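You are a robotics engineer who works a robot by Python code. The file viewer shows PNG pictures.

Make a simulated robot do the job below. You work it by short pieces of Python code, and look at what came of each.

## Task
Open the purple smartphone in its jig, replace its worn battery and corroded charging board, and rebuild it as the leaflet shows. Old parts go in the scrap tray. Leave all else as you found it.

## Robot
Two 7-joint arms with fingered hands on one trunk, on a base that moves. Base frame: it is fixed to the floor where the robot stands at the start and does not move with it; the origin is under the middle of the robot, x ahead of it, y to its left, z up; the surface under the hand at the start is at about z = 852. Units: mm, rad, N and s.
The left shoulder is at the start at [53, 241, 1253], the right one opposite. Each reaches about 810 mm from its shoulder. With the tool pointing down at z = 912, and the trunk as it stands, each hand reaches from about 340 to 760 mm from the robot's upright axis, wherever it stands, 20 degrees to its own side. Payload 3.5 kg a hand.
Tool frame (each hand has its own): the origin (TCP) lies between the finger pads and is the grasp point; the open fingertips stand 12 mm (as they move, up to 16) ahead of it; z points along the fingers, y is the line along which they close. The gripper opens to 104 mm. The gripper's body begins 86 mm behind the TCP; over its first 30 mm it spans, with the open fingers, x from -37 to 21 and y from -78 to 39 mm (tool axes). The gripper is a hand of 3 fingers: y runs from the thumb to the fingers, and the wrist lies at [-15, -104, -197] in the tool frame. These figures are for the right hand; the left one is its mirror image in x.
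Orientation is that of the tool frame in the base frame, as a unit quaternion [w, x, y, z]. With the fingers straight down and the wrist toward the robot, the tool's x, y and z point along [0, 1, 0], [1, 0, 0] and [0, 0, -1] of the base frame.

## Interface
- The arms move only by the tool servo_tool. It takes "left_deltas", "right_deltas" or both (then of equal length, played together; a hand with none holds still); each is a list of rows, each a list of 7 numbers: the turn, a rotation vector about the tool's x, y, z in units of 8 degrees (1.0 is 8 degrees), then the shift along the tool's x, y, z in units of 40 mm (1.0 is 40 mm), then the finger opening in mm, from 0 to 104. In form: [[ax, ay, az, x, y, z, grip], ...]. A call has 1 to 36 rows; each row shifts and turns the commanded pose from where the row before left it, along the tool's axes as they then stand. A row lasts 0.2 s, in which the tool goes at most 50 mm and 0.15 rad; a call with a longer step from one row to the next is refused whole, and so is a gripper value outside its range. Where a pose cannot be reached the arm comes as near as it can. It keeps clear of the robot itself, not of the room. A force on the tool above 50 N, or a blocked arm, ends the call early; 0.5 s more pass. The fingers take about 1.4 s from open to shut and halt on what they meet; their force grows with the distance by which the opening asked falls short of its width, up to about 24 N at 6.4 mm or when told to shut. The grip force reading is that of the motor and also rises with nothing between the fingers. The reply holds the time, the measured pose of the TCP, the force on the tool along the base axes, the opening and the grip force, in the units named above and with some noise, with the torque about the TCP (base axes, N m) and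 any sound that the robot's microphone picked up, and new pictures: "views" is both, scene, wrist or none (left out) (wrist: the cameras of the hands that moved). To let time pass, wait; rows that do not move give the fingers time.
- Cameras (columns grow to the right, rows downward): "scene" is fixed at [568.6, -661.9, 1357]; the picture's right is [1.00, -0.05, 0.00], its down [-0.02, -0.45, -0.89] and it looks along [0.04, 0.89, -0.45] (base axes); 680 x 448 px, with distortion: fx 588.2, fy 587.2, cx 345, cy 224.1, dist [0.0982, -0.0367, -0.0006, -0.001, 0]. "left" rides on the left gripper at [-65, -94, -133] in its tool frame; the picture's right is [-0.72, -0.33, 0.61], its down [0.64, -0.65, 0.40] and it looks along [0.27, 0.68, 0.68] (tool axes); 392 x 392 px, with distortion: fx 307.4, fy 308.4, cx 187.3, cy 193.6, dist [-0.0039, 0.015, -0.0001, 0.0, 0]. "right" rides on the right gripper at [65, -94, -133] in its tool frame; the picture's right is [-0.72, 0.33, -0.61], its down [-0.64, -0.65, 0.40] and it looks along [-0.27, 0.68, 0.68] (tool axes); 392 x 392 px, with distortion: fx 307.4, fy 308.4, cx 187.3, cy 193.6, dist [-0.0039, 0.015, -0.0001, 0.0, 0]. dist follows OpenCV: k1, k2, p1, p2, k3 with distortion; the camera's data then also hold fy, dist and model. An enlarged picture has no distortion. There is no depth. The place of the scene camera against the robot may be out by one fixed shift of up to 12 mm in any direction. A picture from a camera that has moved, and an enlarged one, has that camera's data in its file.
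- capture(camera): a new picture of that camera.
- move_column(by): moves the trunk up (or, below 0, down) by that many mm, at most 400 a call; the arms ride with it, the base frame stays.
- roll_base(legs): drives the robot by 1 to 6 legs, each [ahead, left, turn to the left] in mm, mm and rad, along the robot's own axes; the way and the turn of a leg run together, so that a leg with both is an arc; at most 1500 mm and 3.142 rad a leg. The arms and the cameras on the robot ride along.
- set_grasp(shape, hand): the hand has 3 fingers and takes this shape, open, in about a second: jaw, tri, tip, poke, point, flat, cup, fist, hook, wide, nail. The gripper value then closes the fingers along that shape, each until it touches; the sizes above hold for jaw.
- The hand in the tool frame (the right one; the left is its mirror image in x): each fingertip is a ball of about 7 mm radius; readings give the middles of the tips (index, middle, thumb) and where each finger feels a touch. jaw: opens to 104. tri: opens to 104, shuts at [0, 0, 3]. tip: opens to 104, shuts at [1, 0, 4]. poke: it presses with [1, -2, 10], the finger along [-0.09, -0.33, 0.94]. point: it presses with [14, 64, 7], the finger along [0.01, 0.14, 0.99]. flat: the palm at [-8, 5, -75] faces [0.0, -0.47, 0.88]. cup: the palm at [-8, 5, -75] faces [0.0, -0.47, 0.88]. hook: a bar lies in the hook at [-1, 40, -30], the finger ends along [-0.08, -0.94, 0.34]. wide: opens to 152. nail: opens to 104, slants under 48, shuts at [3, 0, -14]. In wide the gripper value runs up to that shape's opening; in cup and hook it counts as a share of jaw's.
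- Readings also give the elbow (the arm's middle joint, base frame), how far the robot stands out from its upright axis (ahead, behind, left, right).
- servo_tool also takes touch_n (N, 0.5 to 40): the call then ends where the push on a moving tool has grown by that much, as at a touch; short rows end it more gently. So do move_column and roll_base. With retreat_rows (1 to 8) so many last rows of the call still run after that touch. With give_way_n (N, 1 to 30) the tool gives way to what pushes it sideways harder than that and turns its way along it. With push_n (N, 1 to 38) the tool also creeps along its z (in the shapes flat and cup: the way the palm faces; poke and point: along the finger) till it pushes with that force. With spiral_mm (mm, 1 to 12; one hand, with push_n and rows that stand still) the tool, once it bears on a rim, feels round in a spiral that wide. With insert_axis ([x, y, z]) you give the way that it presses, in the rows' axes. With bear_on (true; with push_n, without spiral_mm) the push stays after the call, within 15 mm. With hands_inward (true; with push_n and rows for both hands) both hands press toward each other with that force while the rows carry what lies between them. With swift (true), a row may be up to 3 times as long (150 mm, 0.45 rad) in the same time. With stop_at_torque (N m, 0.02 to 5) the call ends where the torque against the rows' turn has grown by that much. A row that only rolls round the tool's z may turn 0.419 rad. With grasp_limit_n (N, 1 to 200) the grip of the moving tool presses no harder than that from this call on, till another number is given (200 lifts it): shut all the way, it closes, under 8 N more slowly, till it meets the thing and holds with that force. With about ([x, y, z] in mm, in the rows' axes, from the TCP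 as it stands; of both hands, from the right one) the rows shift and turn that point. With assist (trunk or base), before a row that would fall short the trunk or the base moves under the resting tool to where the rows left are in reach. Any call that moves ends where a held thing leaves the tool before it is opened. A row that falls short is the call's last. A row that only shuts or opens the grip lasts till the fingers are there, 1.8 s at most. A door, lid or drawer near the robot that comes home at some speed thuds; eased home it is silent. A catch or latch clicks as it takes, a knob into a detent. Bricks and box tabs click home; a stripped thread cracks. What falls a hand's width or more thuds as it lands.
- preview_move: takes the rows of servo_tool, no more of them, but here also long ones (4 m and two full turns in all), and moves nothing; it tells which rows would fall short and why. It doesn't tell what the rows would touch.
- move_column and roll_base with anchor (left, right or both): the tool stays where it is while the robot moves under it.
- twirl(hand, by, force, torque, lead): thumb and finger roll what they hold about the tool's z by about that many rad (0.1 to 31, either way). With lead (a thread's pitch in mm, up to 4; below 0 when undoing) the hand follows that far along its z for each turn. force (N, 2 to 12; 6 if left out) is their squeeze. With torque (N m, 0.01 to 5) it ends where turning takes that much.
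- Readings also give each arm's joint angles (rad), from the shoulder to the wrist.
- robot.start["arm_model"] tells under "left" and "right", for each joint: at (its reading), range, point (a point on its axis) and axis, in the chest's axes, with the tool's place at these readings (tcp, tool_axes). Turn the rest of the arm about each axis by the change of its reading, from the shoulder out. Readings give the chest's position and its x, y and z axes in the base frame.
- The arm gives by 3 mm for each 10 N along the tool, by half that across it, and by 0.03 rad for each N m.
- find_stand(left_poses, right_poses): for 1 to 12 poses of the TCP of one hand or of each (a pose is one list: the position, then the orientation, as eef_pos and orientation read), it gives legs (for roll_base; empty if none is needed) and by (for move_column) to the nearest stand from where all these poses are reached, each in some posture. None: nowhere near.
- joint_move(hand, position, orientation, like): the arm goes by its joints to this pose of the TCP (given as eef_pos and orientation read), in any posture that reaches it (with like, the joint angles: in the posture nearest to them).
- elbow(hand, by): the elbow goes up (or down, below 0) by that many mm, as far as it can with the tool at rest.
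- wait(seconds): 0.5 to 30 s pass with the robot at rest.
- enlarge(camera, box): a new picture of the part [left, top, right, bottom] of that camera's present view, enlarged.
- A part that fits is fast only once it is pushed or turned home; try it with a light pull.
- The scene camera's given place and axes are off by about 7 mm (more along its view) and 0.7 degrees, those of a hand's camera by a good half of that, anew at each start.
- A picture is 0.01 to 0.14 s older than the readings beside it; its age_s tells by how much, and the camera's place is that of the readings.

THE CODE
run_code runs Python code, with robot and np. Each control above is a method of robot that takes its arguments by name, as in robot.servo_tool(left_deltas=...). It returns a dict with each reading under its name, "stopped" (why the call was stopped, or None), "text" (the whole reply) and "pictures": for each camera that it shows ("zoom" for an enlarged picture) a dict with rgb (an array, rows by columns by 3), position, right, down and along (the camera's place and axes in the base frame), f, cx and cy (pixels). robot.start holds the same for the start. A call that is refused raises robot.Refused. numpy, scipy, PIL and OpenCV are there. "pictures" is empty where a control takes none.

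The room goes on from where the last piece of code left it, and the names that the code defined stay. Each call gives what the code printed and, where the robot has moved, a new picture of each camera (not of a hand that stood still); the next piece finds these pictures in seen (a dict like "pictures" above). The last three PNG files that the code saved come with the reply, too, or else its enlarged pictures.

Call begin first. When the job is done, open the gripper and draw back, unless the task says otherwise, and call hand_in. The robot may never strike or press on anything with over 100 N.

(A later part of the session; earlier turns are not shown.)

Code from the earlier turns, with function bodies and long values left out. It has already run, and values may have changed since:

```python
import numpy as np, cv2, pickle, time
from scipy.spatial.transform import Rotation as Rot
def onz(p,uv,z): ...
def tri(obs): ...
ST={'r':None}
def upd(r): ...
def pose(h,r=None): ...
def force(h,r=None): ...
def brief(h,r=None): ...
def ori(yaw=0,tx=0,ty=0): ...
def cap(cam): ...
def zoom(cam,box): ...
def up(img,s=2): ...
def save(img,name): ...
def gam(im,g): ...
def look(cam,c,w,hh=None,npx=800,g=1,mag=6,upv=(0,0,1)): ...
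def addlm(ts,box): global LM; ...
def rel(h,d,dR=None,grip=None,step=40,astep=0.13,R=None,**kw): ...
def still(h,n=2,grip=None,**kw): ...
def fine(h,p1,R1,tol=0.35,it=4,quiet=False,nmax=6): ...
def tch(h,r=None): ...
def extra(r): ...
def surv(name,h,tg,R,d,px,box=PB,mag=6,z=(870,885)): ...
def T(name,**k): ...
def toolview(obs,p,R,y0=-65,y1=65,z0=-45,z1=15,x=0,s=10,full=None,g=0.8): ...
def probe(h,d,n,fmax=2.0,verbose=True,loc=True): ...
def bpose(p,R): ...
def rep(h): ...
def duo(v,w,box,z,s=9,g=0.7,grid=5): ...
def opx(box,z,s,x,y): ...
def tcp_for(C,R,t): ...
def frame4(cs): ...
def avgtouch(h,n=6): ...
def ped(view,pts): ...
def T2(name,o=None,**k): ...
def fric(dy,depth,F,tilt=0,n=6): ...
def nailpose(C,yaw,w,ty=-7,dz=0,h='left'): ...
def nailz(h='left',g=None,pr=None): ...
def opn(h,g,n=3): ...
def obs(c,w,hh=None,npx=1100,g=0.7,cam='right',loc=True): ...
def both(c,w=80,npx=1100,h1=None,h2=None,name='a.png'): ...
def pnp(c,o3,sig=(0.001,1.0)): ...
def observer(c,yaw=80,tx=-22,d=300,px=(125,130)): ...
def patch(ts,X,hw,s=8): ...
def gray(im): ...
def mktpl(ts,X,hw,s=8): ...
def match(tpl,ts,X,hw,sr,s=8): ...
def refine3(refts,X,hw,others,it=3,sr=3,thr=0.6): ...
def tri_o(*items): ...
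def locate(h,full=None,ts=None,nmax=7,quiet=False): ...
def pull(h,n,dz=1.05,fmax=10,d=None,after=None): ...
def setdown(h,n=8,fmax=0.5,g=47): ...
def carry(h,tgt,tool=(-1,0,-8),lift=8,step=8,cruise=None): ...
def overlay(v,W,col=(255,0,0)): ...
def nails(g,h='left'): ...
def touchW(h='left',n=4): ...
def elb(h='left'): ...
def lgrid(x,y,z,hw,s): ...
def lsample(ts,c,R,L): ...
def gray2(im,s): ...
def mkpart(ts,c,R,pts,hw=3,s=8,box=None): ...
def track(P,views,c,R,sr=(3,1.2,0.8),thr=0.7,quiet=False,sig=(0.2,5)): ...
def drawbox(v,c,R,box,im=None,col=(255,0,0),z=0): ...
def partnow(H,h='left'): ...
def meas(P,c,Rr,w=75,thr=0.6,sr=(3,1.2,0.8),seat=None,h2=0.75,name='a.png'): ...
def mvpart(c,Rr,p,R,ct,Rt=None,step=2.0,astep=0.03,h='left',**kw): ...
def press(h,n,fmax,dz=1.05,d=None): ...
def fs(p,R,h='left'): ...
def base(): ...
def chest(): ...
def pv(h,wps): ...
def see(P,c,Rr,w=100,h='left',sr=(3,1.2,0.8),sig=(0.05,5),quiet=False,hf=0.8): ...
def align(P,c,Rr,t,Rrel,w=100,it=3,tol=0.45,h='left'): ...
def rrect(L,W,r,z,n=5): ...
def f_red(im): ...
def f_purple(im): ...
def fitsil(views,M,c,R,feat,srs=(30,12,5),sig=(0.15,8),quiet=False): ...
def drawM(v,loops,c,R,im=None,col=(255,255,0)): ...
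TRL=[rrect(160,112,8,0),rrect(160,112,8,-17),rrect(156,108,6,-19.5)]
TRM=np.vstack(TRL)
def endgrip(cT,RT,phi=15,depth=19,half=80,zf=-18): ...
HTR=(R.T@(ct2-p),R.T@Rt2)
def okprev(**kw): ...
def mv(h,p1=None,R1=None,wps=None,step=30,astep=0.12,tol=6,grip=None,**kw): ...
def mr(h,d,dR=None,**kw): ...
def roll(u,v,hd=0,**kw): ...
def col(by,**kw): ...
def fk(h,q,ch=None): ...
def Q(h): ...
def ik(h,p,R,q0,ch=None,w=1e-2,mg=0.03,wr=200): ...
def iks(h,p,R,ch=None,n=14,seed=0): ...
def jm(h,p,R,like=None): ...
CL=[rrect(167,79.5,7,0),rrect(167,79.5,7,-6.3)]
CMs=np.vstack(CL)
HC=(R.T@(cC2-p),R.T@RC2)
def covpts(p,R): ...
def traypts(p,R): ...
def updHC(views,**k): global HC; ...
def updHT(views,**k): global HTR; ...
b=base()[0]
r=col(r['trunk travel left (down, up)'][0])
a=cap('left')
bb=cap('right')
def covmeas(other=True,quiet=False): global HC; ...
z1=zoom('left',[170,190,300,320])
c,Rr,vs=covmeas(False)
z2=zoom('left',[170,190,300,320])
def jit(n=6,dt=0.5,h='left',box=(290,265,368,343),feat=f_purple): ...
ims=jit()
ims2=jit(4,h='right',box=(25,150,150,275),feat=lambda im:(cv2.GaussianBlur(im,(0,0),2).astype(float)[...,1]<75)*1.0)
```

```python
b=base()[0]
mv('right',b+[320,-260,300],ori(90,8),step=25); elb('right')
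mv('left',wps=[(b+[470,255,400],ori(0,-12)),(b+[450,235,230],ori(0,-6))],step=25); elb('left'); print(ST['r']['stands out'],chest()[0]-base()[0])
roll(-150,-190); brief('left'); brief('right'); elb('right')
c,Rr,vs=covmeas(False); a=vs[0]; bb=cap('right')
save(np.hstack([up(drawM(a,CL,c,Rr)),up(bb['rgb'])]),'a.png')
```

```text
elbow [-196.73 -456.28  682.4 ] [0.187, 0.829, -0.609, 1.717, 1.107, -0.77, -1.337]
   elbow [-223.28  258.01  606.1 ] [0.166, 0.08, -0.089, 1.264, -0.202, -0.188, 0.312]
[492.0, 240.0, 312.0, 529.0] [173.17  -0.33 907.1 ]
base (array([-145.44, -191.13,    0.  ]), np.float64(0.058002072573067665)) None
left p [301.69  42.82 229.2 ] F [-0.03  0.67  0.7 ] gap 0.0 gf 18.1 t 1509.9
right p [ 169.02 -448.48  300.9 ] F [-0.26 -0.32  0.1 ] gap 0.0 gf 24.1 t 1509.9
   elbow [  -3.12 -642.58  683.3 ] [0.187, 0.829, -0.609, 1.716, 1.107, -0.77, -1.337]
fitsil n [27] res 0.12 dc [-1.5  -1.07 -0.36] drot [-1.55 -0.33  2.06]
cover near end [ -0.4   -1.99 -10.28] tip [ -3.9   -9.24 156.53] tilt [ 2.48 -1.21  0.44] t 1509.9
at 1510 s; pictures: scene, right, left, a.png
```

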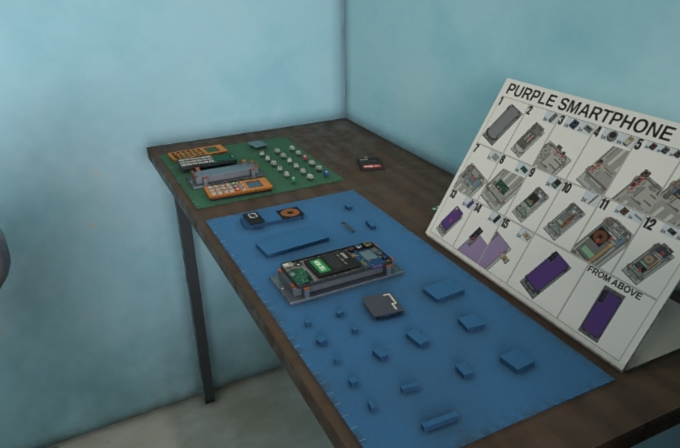

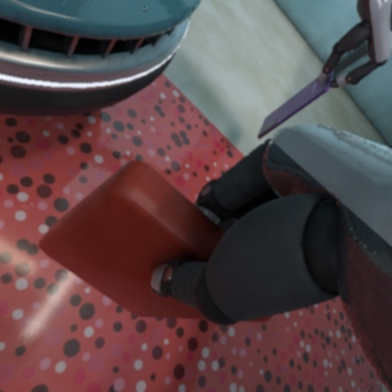

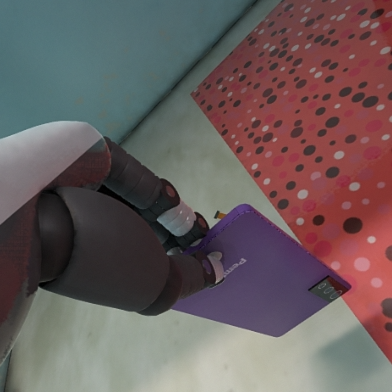

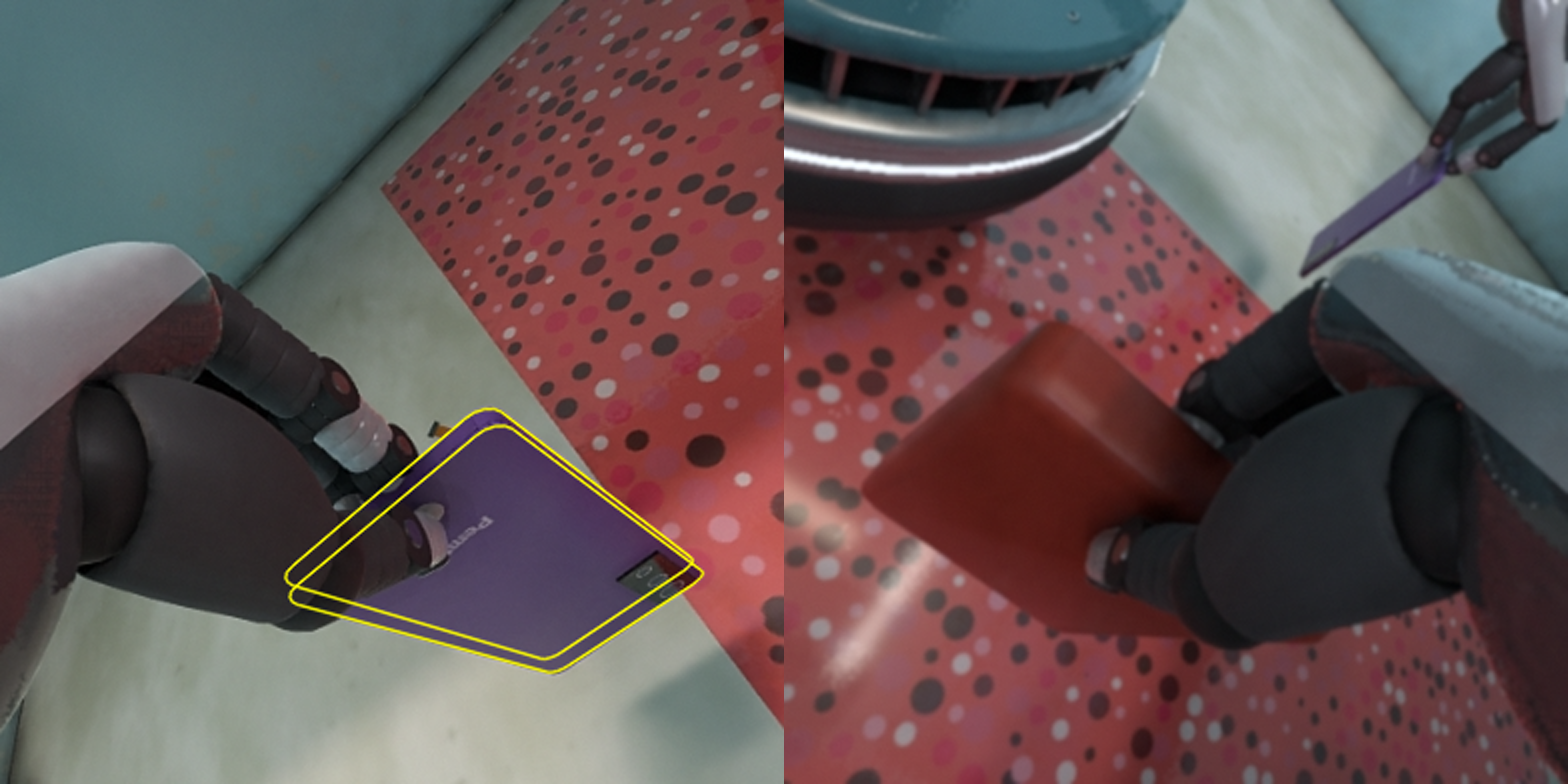

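```python
b=base()[0]; mv('left',b+[470,240,200],ori(0,-6),step=20)
roll(25,-180); brief('left'); print(ST['r']['stands out'])
c,Rr,vs=covmeas(False); a=vs[0]
v=look('left',[490,55,0],140,140,784,g=0.7); bb=cap('right'); s=cap('scene')
save(np.hstack([up(drawM(a,CL,c,Rr)),v['rgb']]),'a.png')
print((CL[0]@Rr.T+c)[[0,4,15,19]])
```

```text
>> stops so far: 1 | stopped in leg 1: the robot was blocked (the scanner: something stands in an arm's way); the commanded pose is now the measured one
base (array([ -66.15, -183.99,    0.  ]), np.float64(0.058002072573067665)) stopped in leg 1: the robot was blocked (the scanner: something stands in an arm's way); the commanded pose is now the measured one
left p [405.44  55.47 200.7 ] F [-0.58 -0.07 -0.4 ] gap 0.0 gf 18.0 t 1516.0
[514.0, 240.0, 308.0, 529.0]
fitsil n [28] res 0.09 dc [ 1.64  3.55 -1.59] drot [1.14 0.06 0.4 ]
cover near end [ 1.46 -0.44 -8.55] tip [  1.35  -7.86 158.29] tilt [ 2.55 -0.04  0.14] t 1516.0
[[414.06  23.47  42.6 ]
 [413.61  16.5   49.61]
 [413.92  96.    49.28]
 [414.32  88.97  42.32]]
at 1516 s; pictures: scene, right, left, a.png
```

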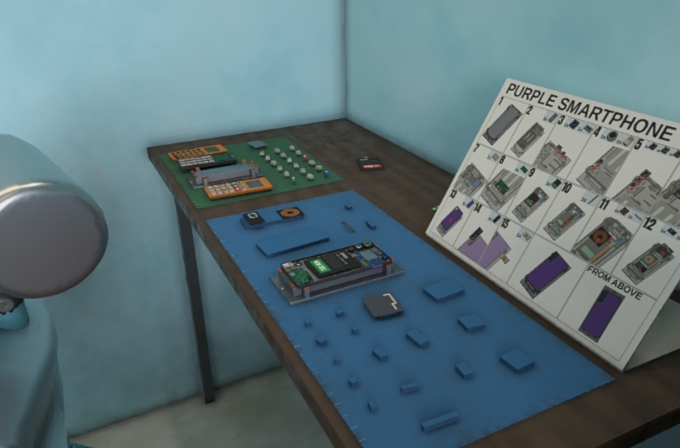

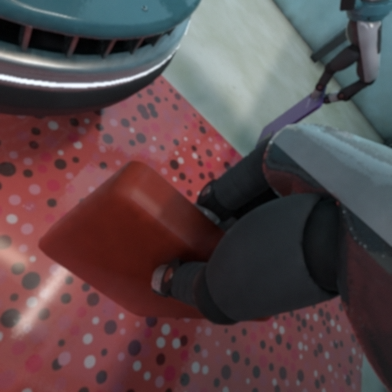

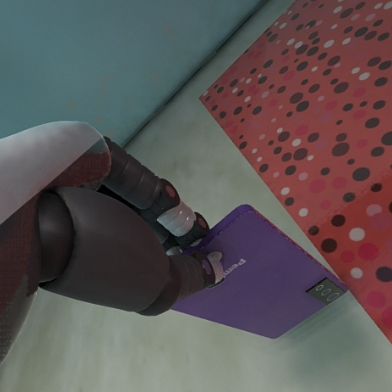

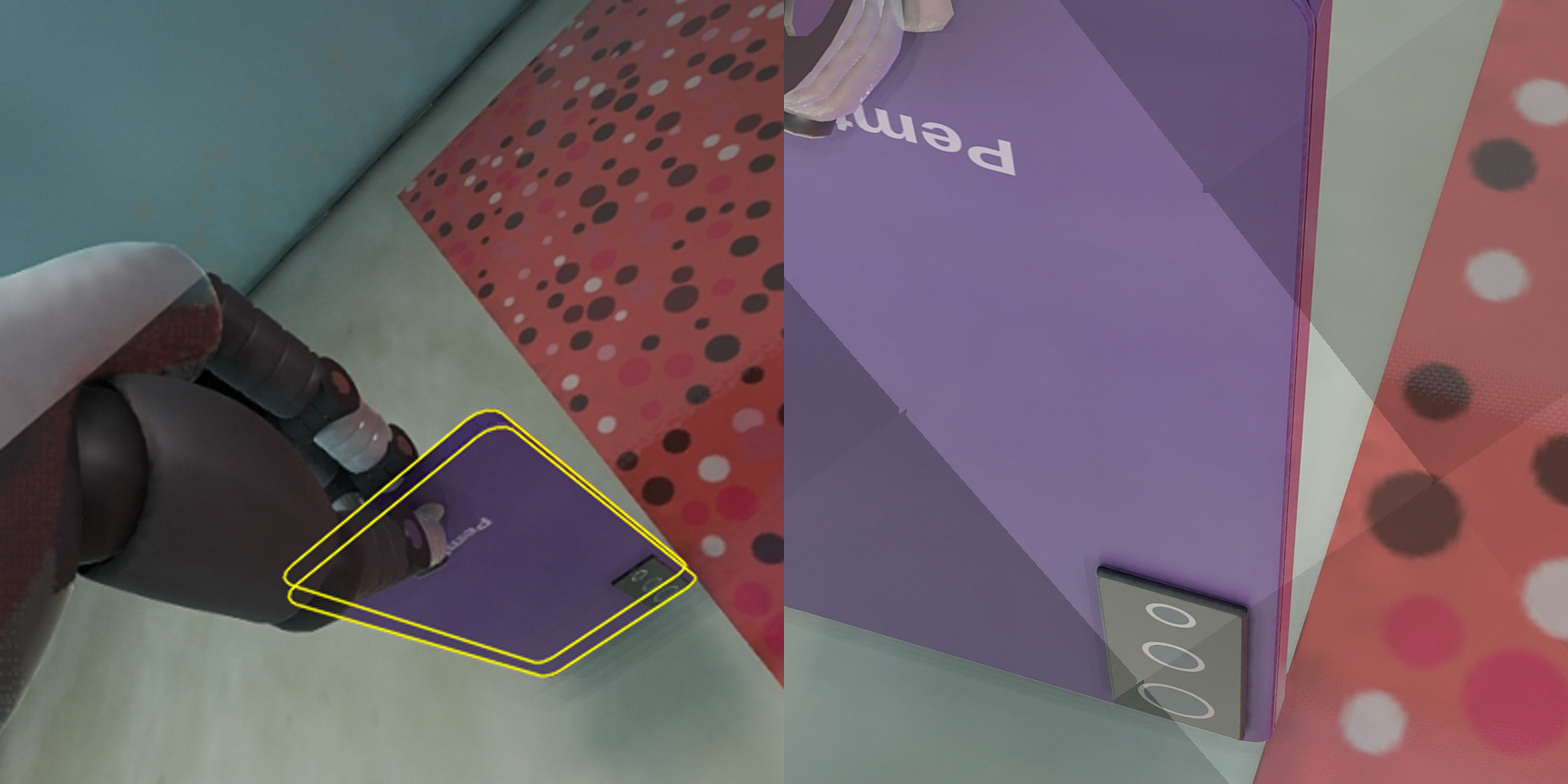

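```python
b=base()[0]
mv('right',b+[310,-140,260],ori(90,8),step=25); elb('right')
mv('left',b+[340,215,200],ori(0,-6),step=20); elb('left'); print(ST['r']['stands out'])
r=roll(20,-160); brief('left'); print(ST['r']['stands out'])
a=cap('left'); bb=cap('right'); s=cap('scene')
save(np.hstack([up(a['rgb']),up(bb['rgb'])]),'a.png')
```

```text
>> stops so far: 1
   elbow [  82.29 -556.21  626.5 ] [0.262, 0.504, -0.735, 1.59, 0.749, -0.794, -1.145]
  >> stops so far: 1
   elbow [ -0.86  44.18 620.9 ] [-0.021, -0.045, 0.037, 1.182, -0.281, 0.086, 0.227]
[383.0, 240.0, 296.0, 447.0]
  >> stops so far: 1
base (array([  22.48, -161.1 ,    0.  ]), np.float64(0.0007062930599843753)) None
left p [359.52  53.2  199.7 ] F [ 0.18 -0.08  0.5 ] gap 0.0 gf 17.8 t 1521.2
[382.0, 240.0, 296.0, 446.0]
at 1521 s; pictures: scene, right, left, a.png
```

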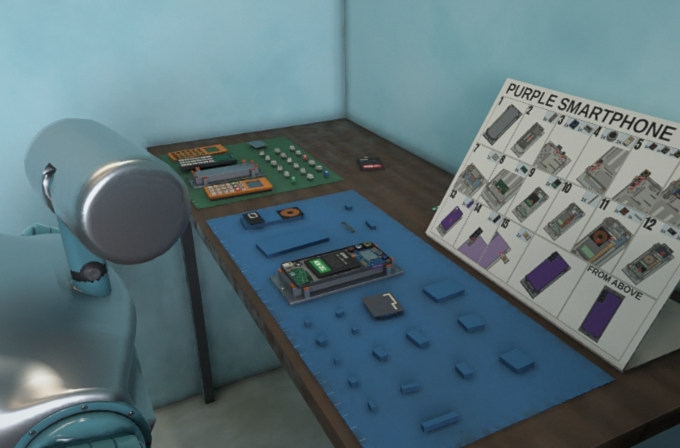

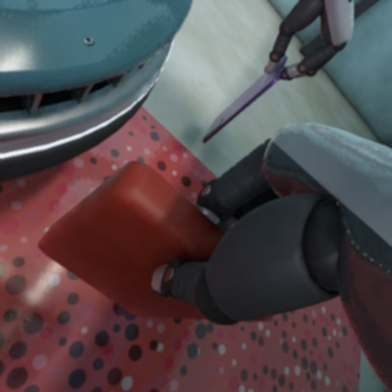

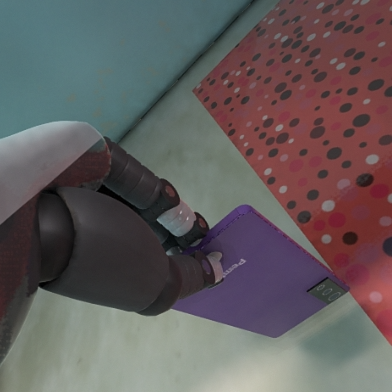

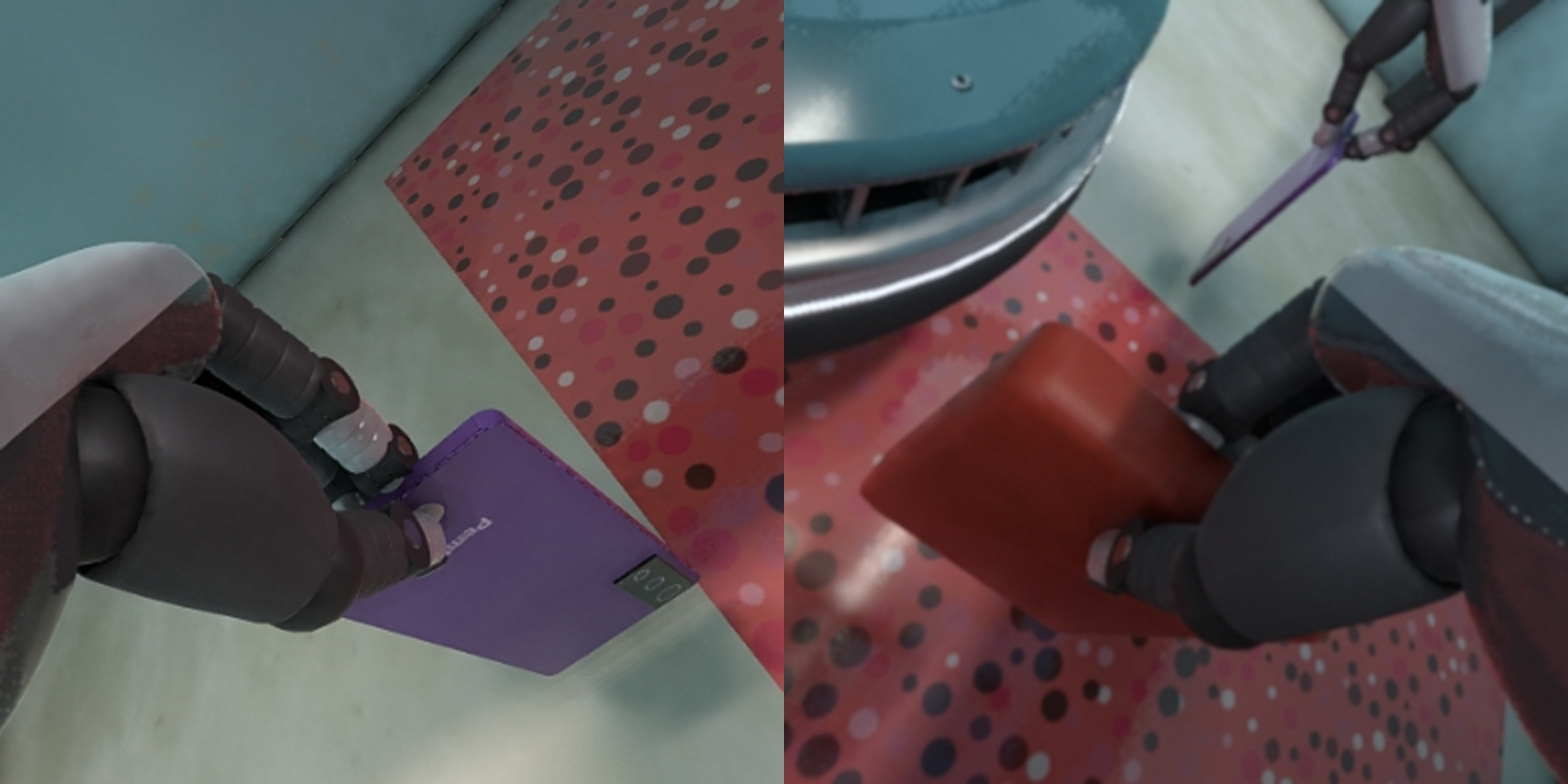

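```python
b=base()[0]
mv('right',b+[380,-110,230],ori(80,30),step=20); elb('right')
mv('left',[480,55,184],ori(0,-6),step=20); elb('left'); upd(robot.wait(seconds=0.5))
c,Rr,vs=covmeas(True); print((CL[0]@Rr.T+c)[[0,19]])
v=look('left',[480,55,5],130,130,784,g=0.7); x=look('right',[500,60,10],200,200,784,g=0.7)
save(np.hstack([drawM(v,CL,c,Rr),drawM(x,CL,c,Rr)]),'a.png')
```

```text
>> stops so far: 1
   elbow [ 234.44 -421.56  598.  ] [0.504, 0.124, -0.74, 1.215, 0.201, -1.045, -0.738]
  >> stops so far: 1
   elbow [188.94  70.9  597.7 ] [0.337, -0.024, 0.023, 0.887, -0.264, 0.019, 0.23]
fitsil n [28 10] res 0.14 dc [-2.93 -2.96  1.85] drot [-0.52 -0.05 -1.33]
cover near end [ -0.63  -3.22 -10.68] tip [ -2.49 -10.51 156.15] tilt [ 2.5  -0.67  1.42] t 1525.0
[[485.43  22.15  27.85]
 [487.21  87.62  26.98]]
at 1525 s; pictures: scene, right, left, a.png
```

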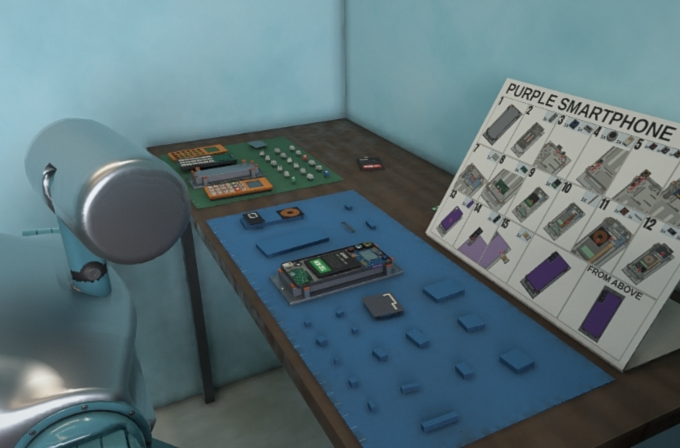

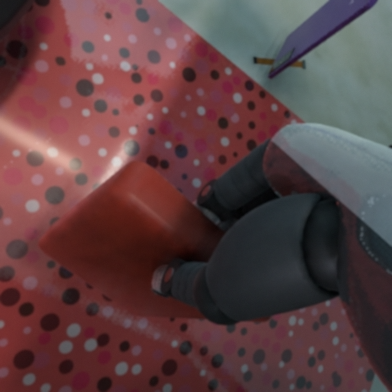

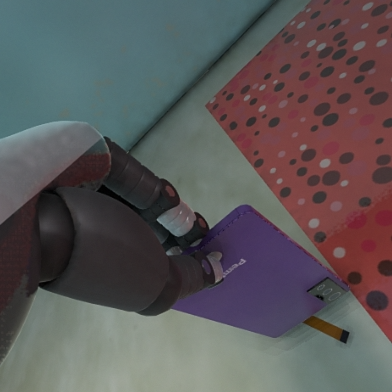

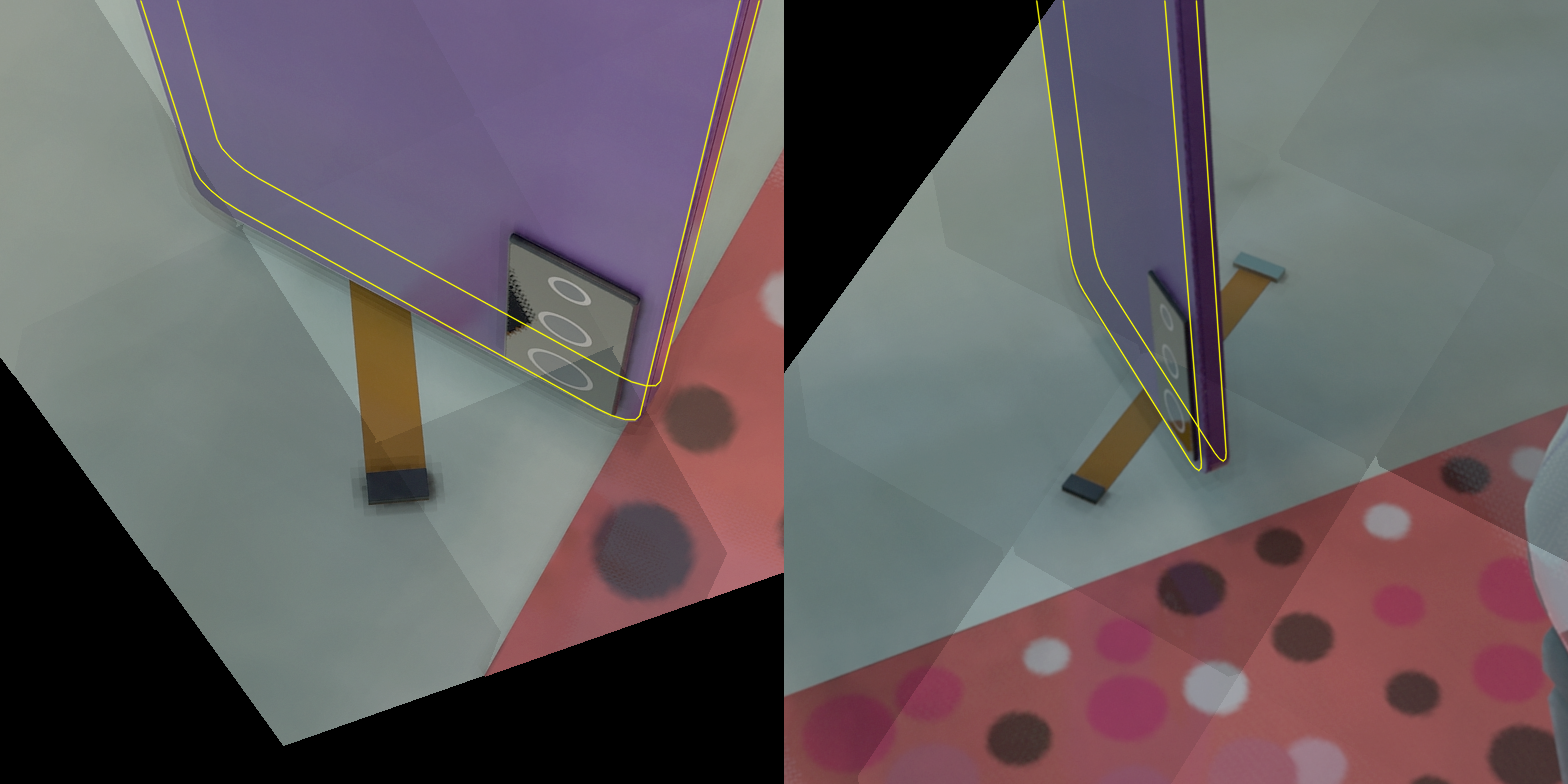

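```python
print(onz(v,[398,486],2.1),onz(x,[1085-784,487],2.1),onz(x,[1259-784,265],2.1),tri([(v,[398,486]),(x,[1085-784,487])]))
def mf(h,s=0.8):
    r=upd(robot.wait(seconds=s)); return force(h)
def steps(h,d,n,fmax=0.8,ax=2):
    f0=mf(h,1.0); out=[]
    for i in range(n):
        r=rel(h,d); f=mf(h,0.6)-f0; out.append(f); print(pose(h)[0],f)
        if abs(f[ax])>fmax: break
    return f0
mv('left',[476,56,162],ori(0,-6),step=8,touch_n=2)
f0=steps('left',[0,0,-1.1],10,0.7)
c,Rr,vs=covmeas(True); print((CL[0]@Rr.T+c)[[0,19]])
v=look('left',[480,55,5],100,100,784,g=0.7); x=look('right',[490,55,5],130,130,784,g=0.7)
save(np.hstack([v['rgb'],x['rgb']]),'a.png')
```

```text
[467.07  46.29   2.1 ] [468.57  46.87   2.1 ] [545.54 100.87   2.1 ] (array([467.59,  46.17,   2.8 ]), array([0.7, 0.7]))
  >> stops so far: 1
[475.11  55.66 160.6 ] [-0.21  0.07 -0.1 ]
[474.88  54.66 158.6 ] [-0.05  0.37  0.25]
[473.52  55.28 158.9 ] [-0.27  0.69  0.3 ]
[476.1   55.65 157.5 ] [-0.68  0.3   3.49]
fitsil n [25  9] res 0.12 dc [ 0.78 -0.1   3.67] drot [-0.13  0.64 -0.8 ]
cover near end [ -0.46  -1.12 -14.19] tip [ -2.83 -10.3  152.54] tilt [ 3.14 -0.87  2.21] t 1531.6
[[480.59  21.05   4.91]
 [483.25  86.49   4.51]]
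at 1532 s; pictures: scene, left, a.png
```

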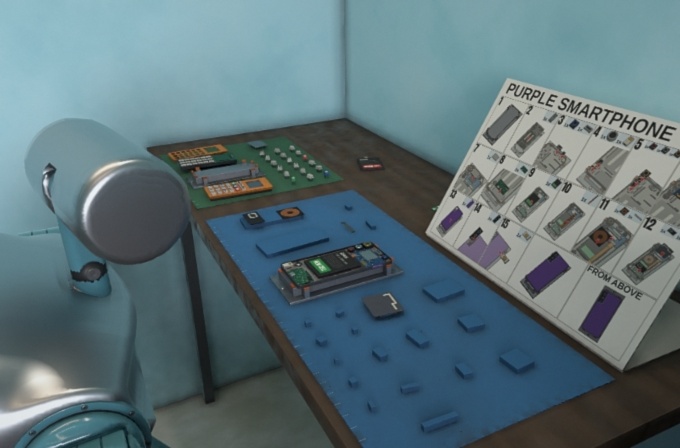

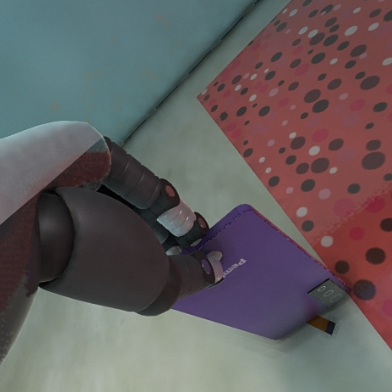

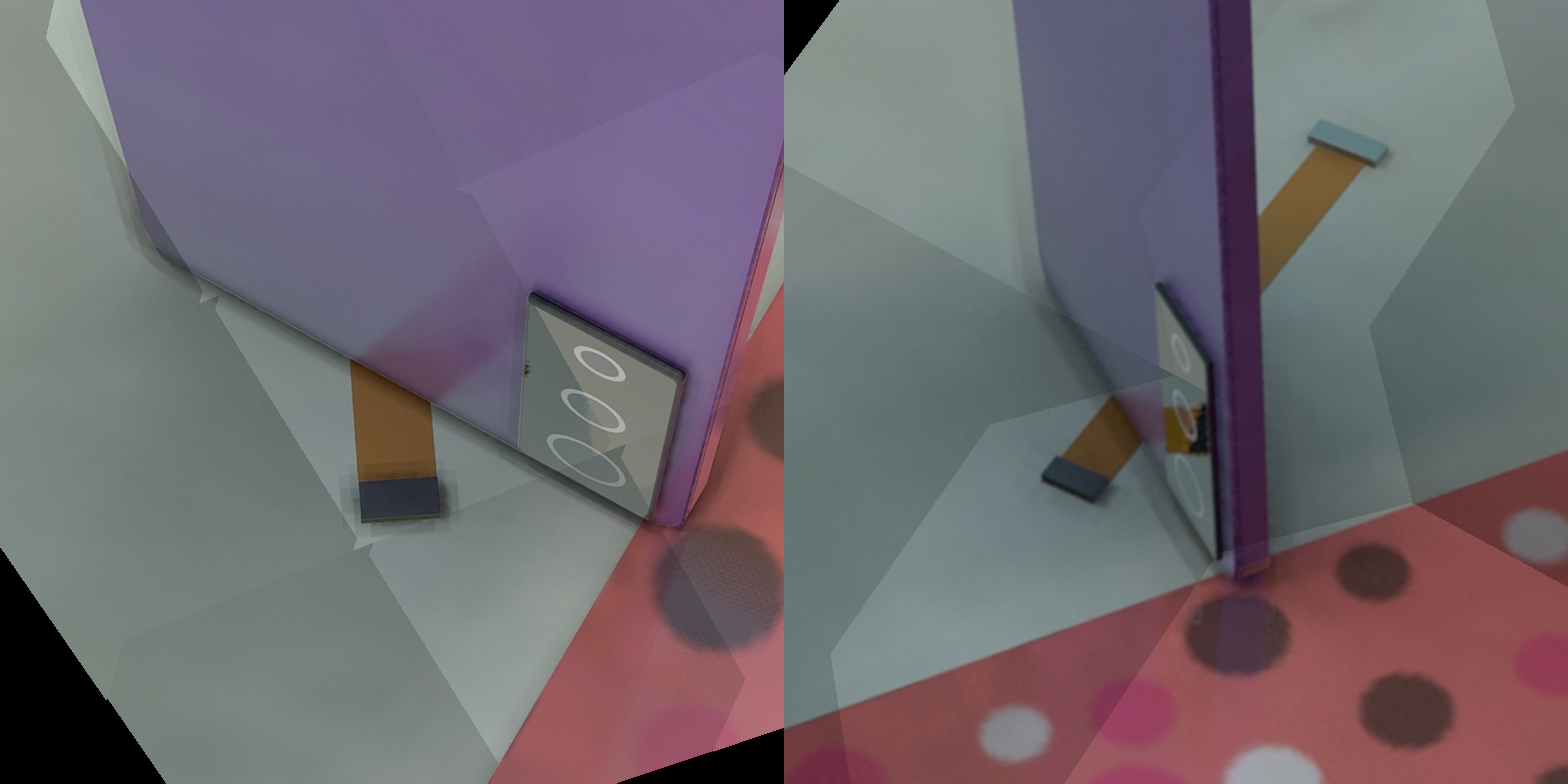

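```python
rel('left',[-4,2,1.0]); print(pose('left')[0],mf('left')-f0)
for i in range(3):
    rel('left',[-19,4,0],step=4); print(pose('left')[0],mf('left')-f0)
p=pose('left')[0]
v=look('left',[p[0],p[1],5],100,100,784,g=0.7); x=look('right',[p[0]+30,p[1],5],170,170,784,g=0.7)
save(np.hstack([v['rgb'],x['rgb']]),'a.png')
```

```text
[470.97  56.21 158.1 ] [-0.24  0.54  0.74]
[452.45  60.64 157.6 ] [-0.05  0.49  0.46]
[434.02  63.83 158.8 ] [-0.38  0.18  0.27]
[415.48  68.93 158.9 ] [-0.36  0.02  0.82]
at 1540 s; pictures: scene, left, a.png
```

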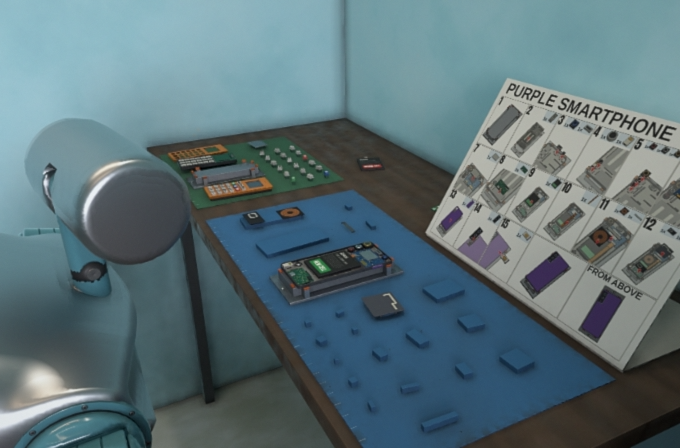

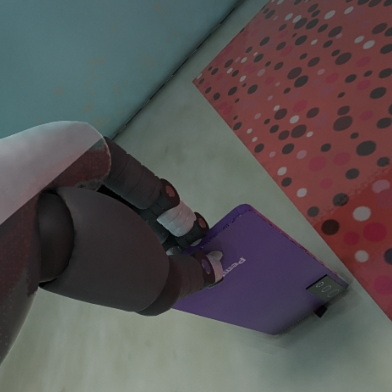

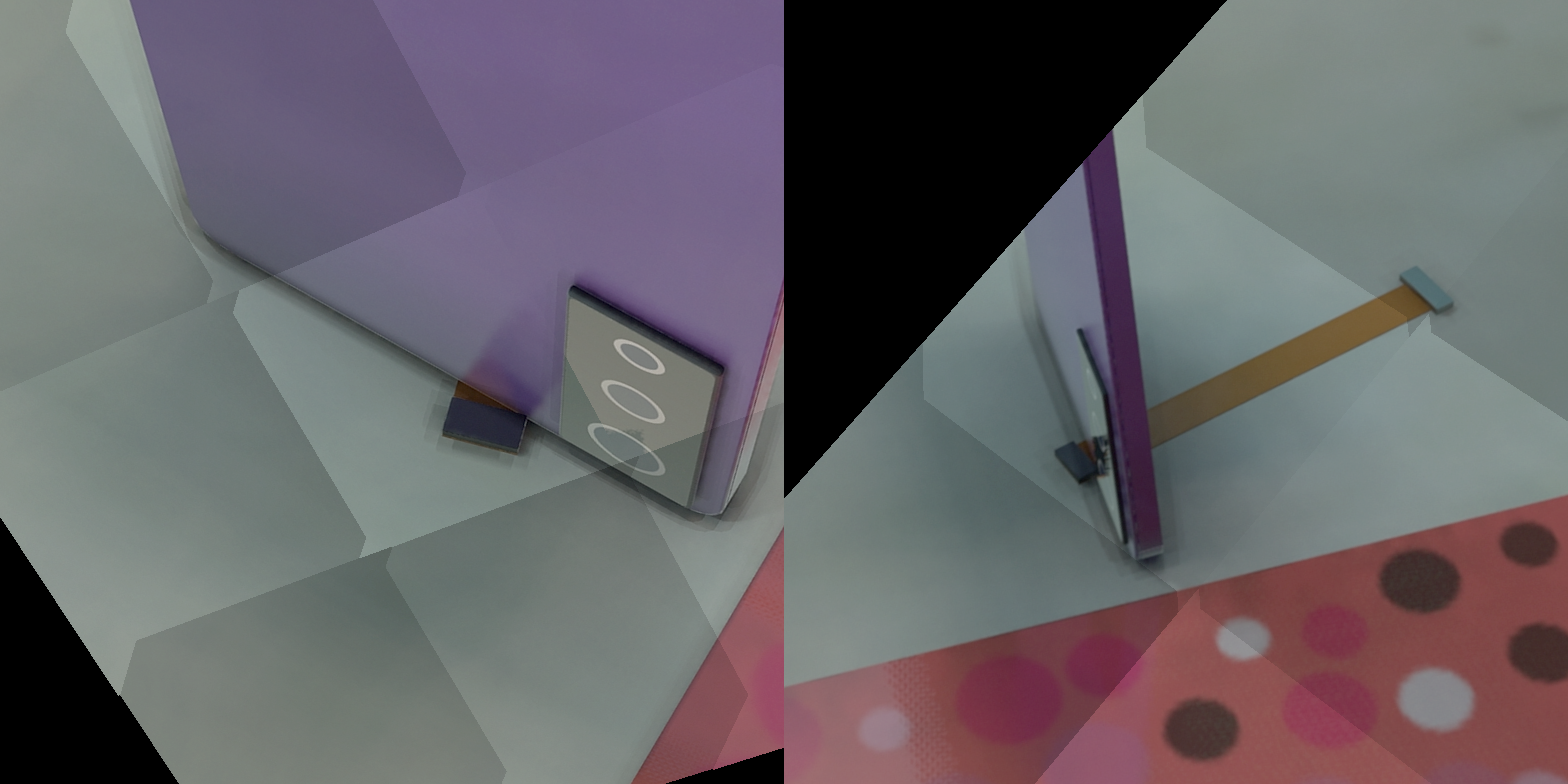

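```python
def flook(w1=100,w2=190,du=40):
    p=pose('left')[0]
    v=look('left',[p[0],p[1],5],w1,w1,784,g=0.7); x=look('right',[p[0]+du,p[1],5],w2,w2,784,g=0.7)
    save(np.hstack([v['rgb'],x['rgb']]),'a.png'); return v,x
b=base()[0]
r=roll(b[0]-200,b[1],touch_n=6); print(pose('left')[0],mf('left')-f0)
v,x=flook()
```

```text
>> stops so far: 1
base (array([-178.66, -157.33,    0.  ]), np.float64(0.0007062930599843753)) None
[214.61  69.17 157.9 ] [-0.24  0.45  0.91]
at 1545 s; pictures: scene, right, left, a.png
```

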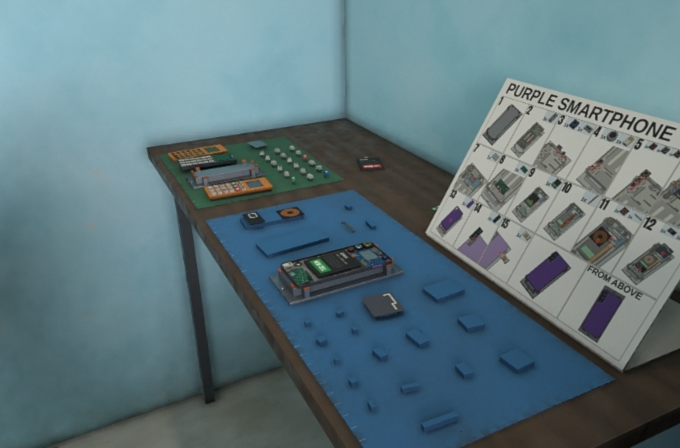

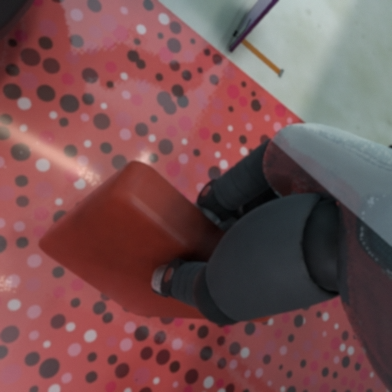

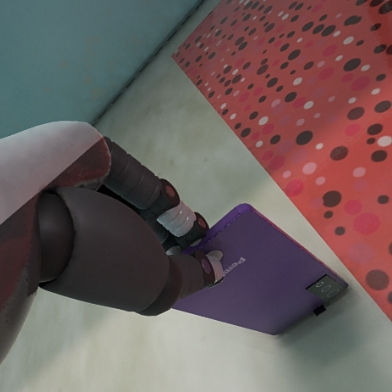

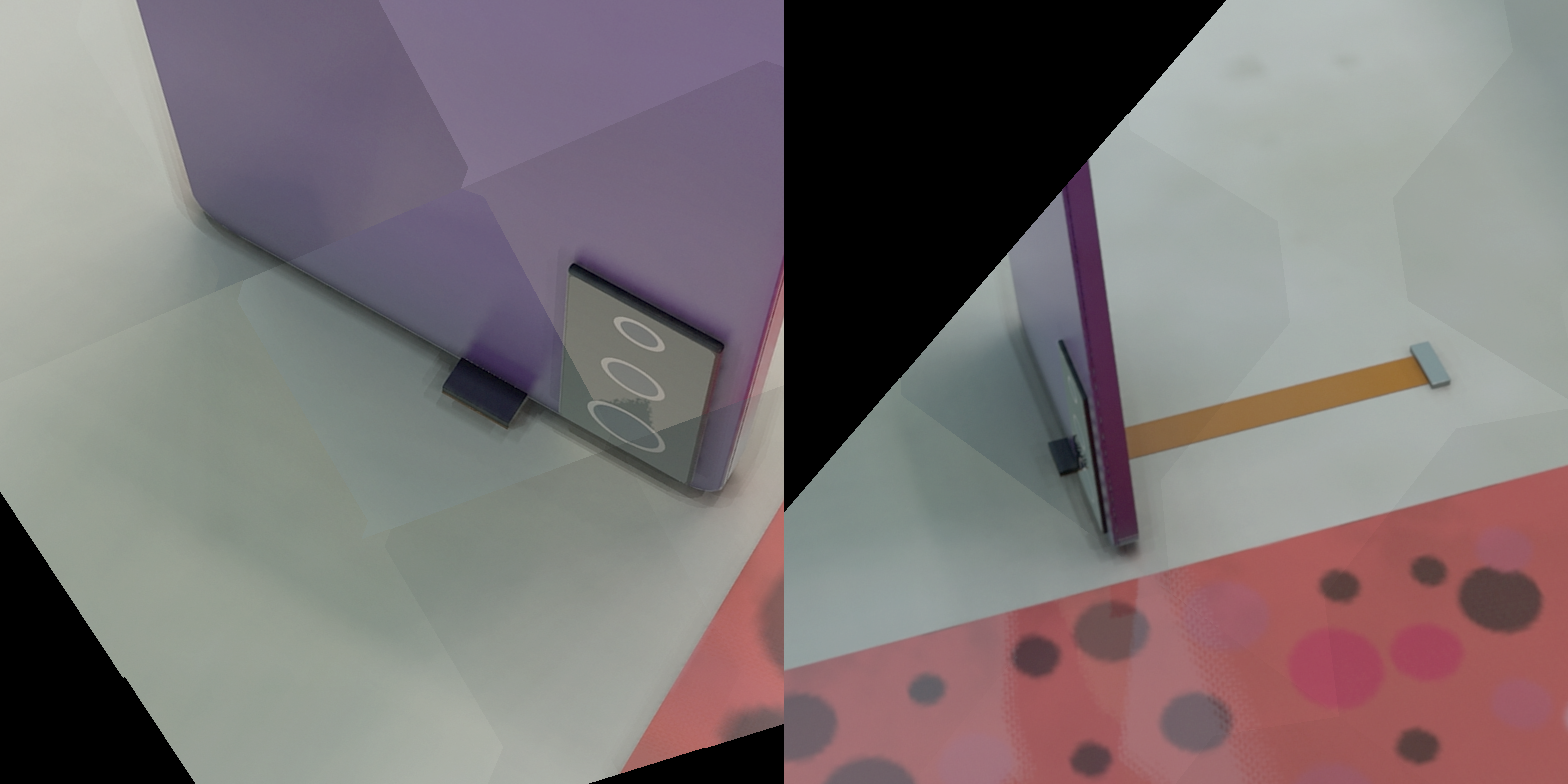

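```python
b=base()[0]
r=roll(b[0]-170,b[1]+45,touch_n=6); print(pose('left')[0],mf('left')-f0)
b=base()[0]
r=roll(b[0]-160,b[1]+5,touch_n=6); print(pose('left')[0],mf('left')-f0)
rel('left',[5,0,3],step=3); mr('left',[-30,0,40],step=10)
v,x=flook(160,200,70)
```

```text
>> stops so far: 1
base (array([-350.3 , -119.17,    0.  ]), np.float64(0.0007062930599843753)) None
[ 42.49 113.04 158.  ] [-0.18  0.32  0.8 ]
  >> stops so far: 1
base (array([-510.39, -108.62,    0.  ]), np.float64(-0.11388526596617865)) None
[-114.99  117.24  158.1 ] [-0.39  0.43  0.19]
  >> stops so far: 1
at 1557 s; pictures: scene, right, left, a.png
```

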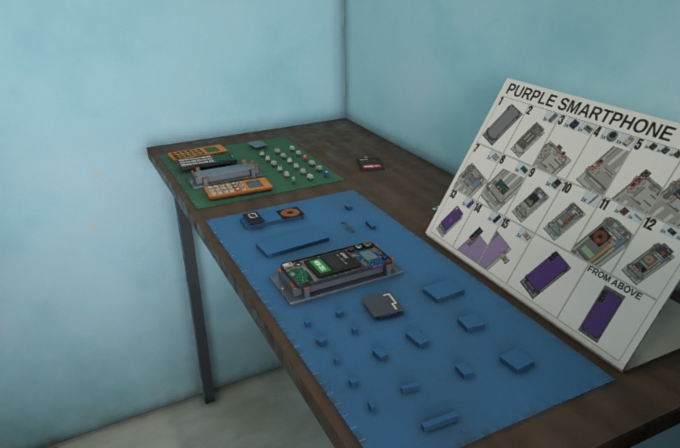

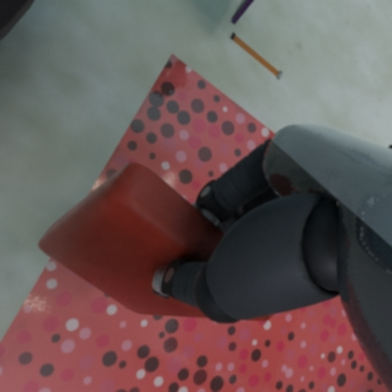

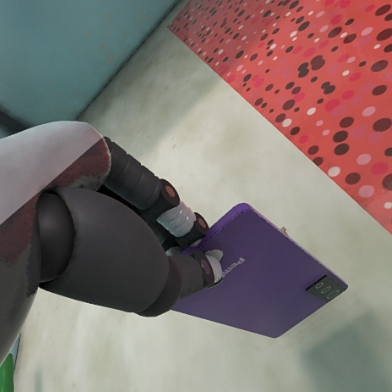

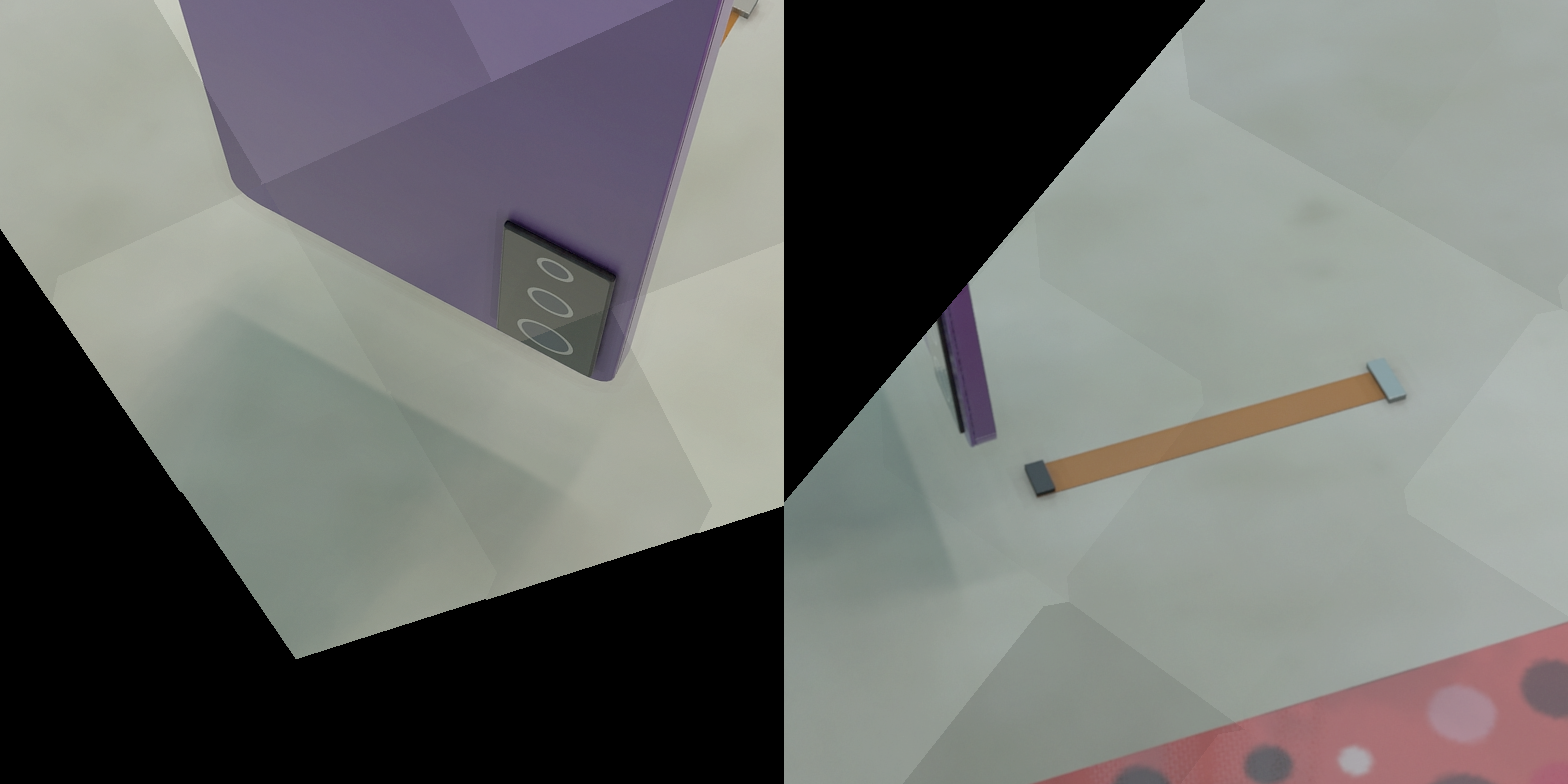

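```python
e1=onz(x,[1039-784,477],2.1); e2=onz(x,[1386-784,379],2.1); print(e1,e2,np.linalg.norm(e2-e1),np.degrees(np.arctan2(*(e2-e1)[1::-1])))
b=base()[0]
q=Q('left'); 
for yaw,pp in ((-30,[380,200,215]),(-60,[360,160,215]),(-90,[340,110,215])):
    q,e,er=ik('left',b+pp,ori(yaw),q); print(q,e,er,fk('left',q)[2][3]-b)
mv('right',b+[350,-160,195],ori(90,8),step=20); elb('right')
mv('left',wps=[(b+[390,200,220],ori(-30)),(b+[370,160,220],ori(-60)),(b+[350,110,220],ori(-90))],step=20,astep=0.08); elb('left')
c,Rr,vs=covmeas(True); ct2,Rt2=updHT([vs[1]],sig=(0.05,2))
save(np.hstack([up(drawM(drawM(vs[0],CL,c,Rr) is None or vs[0],TRL,ct2,Rt2,drawM(vs[0],CL,c,Rr))),up(drawM(vs[1],TRL,ct2,Rt2,drawM(vs[1],CL,c,Rr)))]),'a.png') if False else None
def toolsimg(vs,c,Rr,ct2,Rt2): return np.hstack([up(drawM(w,TRL,ct2,Rt2,drawM(w,CL,c,Rr))) for w in vs])
save(toolsimg(vs,c,Rr,ct2,Rt2),'a.png')
```

```text
[-109.64  103.78    2.1 ] [-15.34 105.47   2.1 ] 94.31395548581766 1.0232895936581343
[ 0.18  0.39 -0.5   1.29  0.48 -0.2  -0.31] 0.0001512425366522913 5.777402796872791e-05 [124.34 339.96 619.22]
[ 0.39  0.53 -0.89  1.26  1.16 -0.26 -1.06] 5.9492254292225845e-05 3.2707897164060486e-06 [179.41 371.3  625.38]
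[ 0.54  0.45 -1.03  1.19  1.29 -0.54 -1.49] 1.821384948837489e-05 2.1375134179316415e-06 [216.9  347.19 616.11]
  >> stops so far: 1
   elbow [-307.47 -442.93  607.8 ] [0.456, 0.367, -0.754, 1.114, 1.011, -0.684, -1.497]
  >> stops so far: 1
   elbow [-163.65  239.15  661.9 ] [1.131, 0.454, -2.126, 1.196, 0.436, 0.063, 0.169]
fitsil n [28 19] res 0.45 dc [-2.12 -2.67 -2.65] drot [-1.   -0.52  4.  ]
cover near end [ -3.06   0.06 -11.62] tip [ -4.47  -6.12 155.26] tilt [ 2.13 -0.45 -1.8 ] t 1563.7
fitsil n [19] res 0.24 dc [-4.35 -6.23  8.04] drot [-0.51  3.38  7.46]
tray tip(tool) [  2.21  29.96 118.57] tilt [-8.6   1.25 -6.27]
at 1564 s; pictures: scene, right, left, a.png
```

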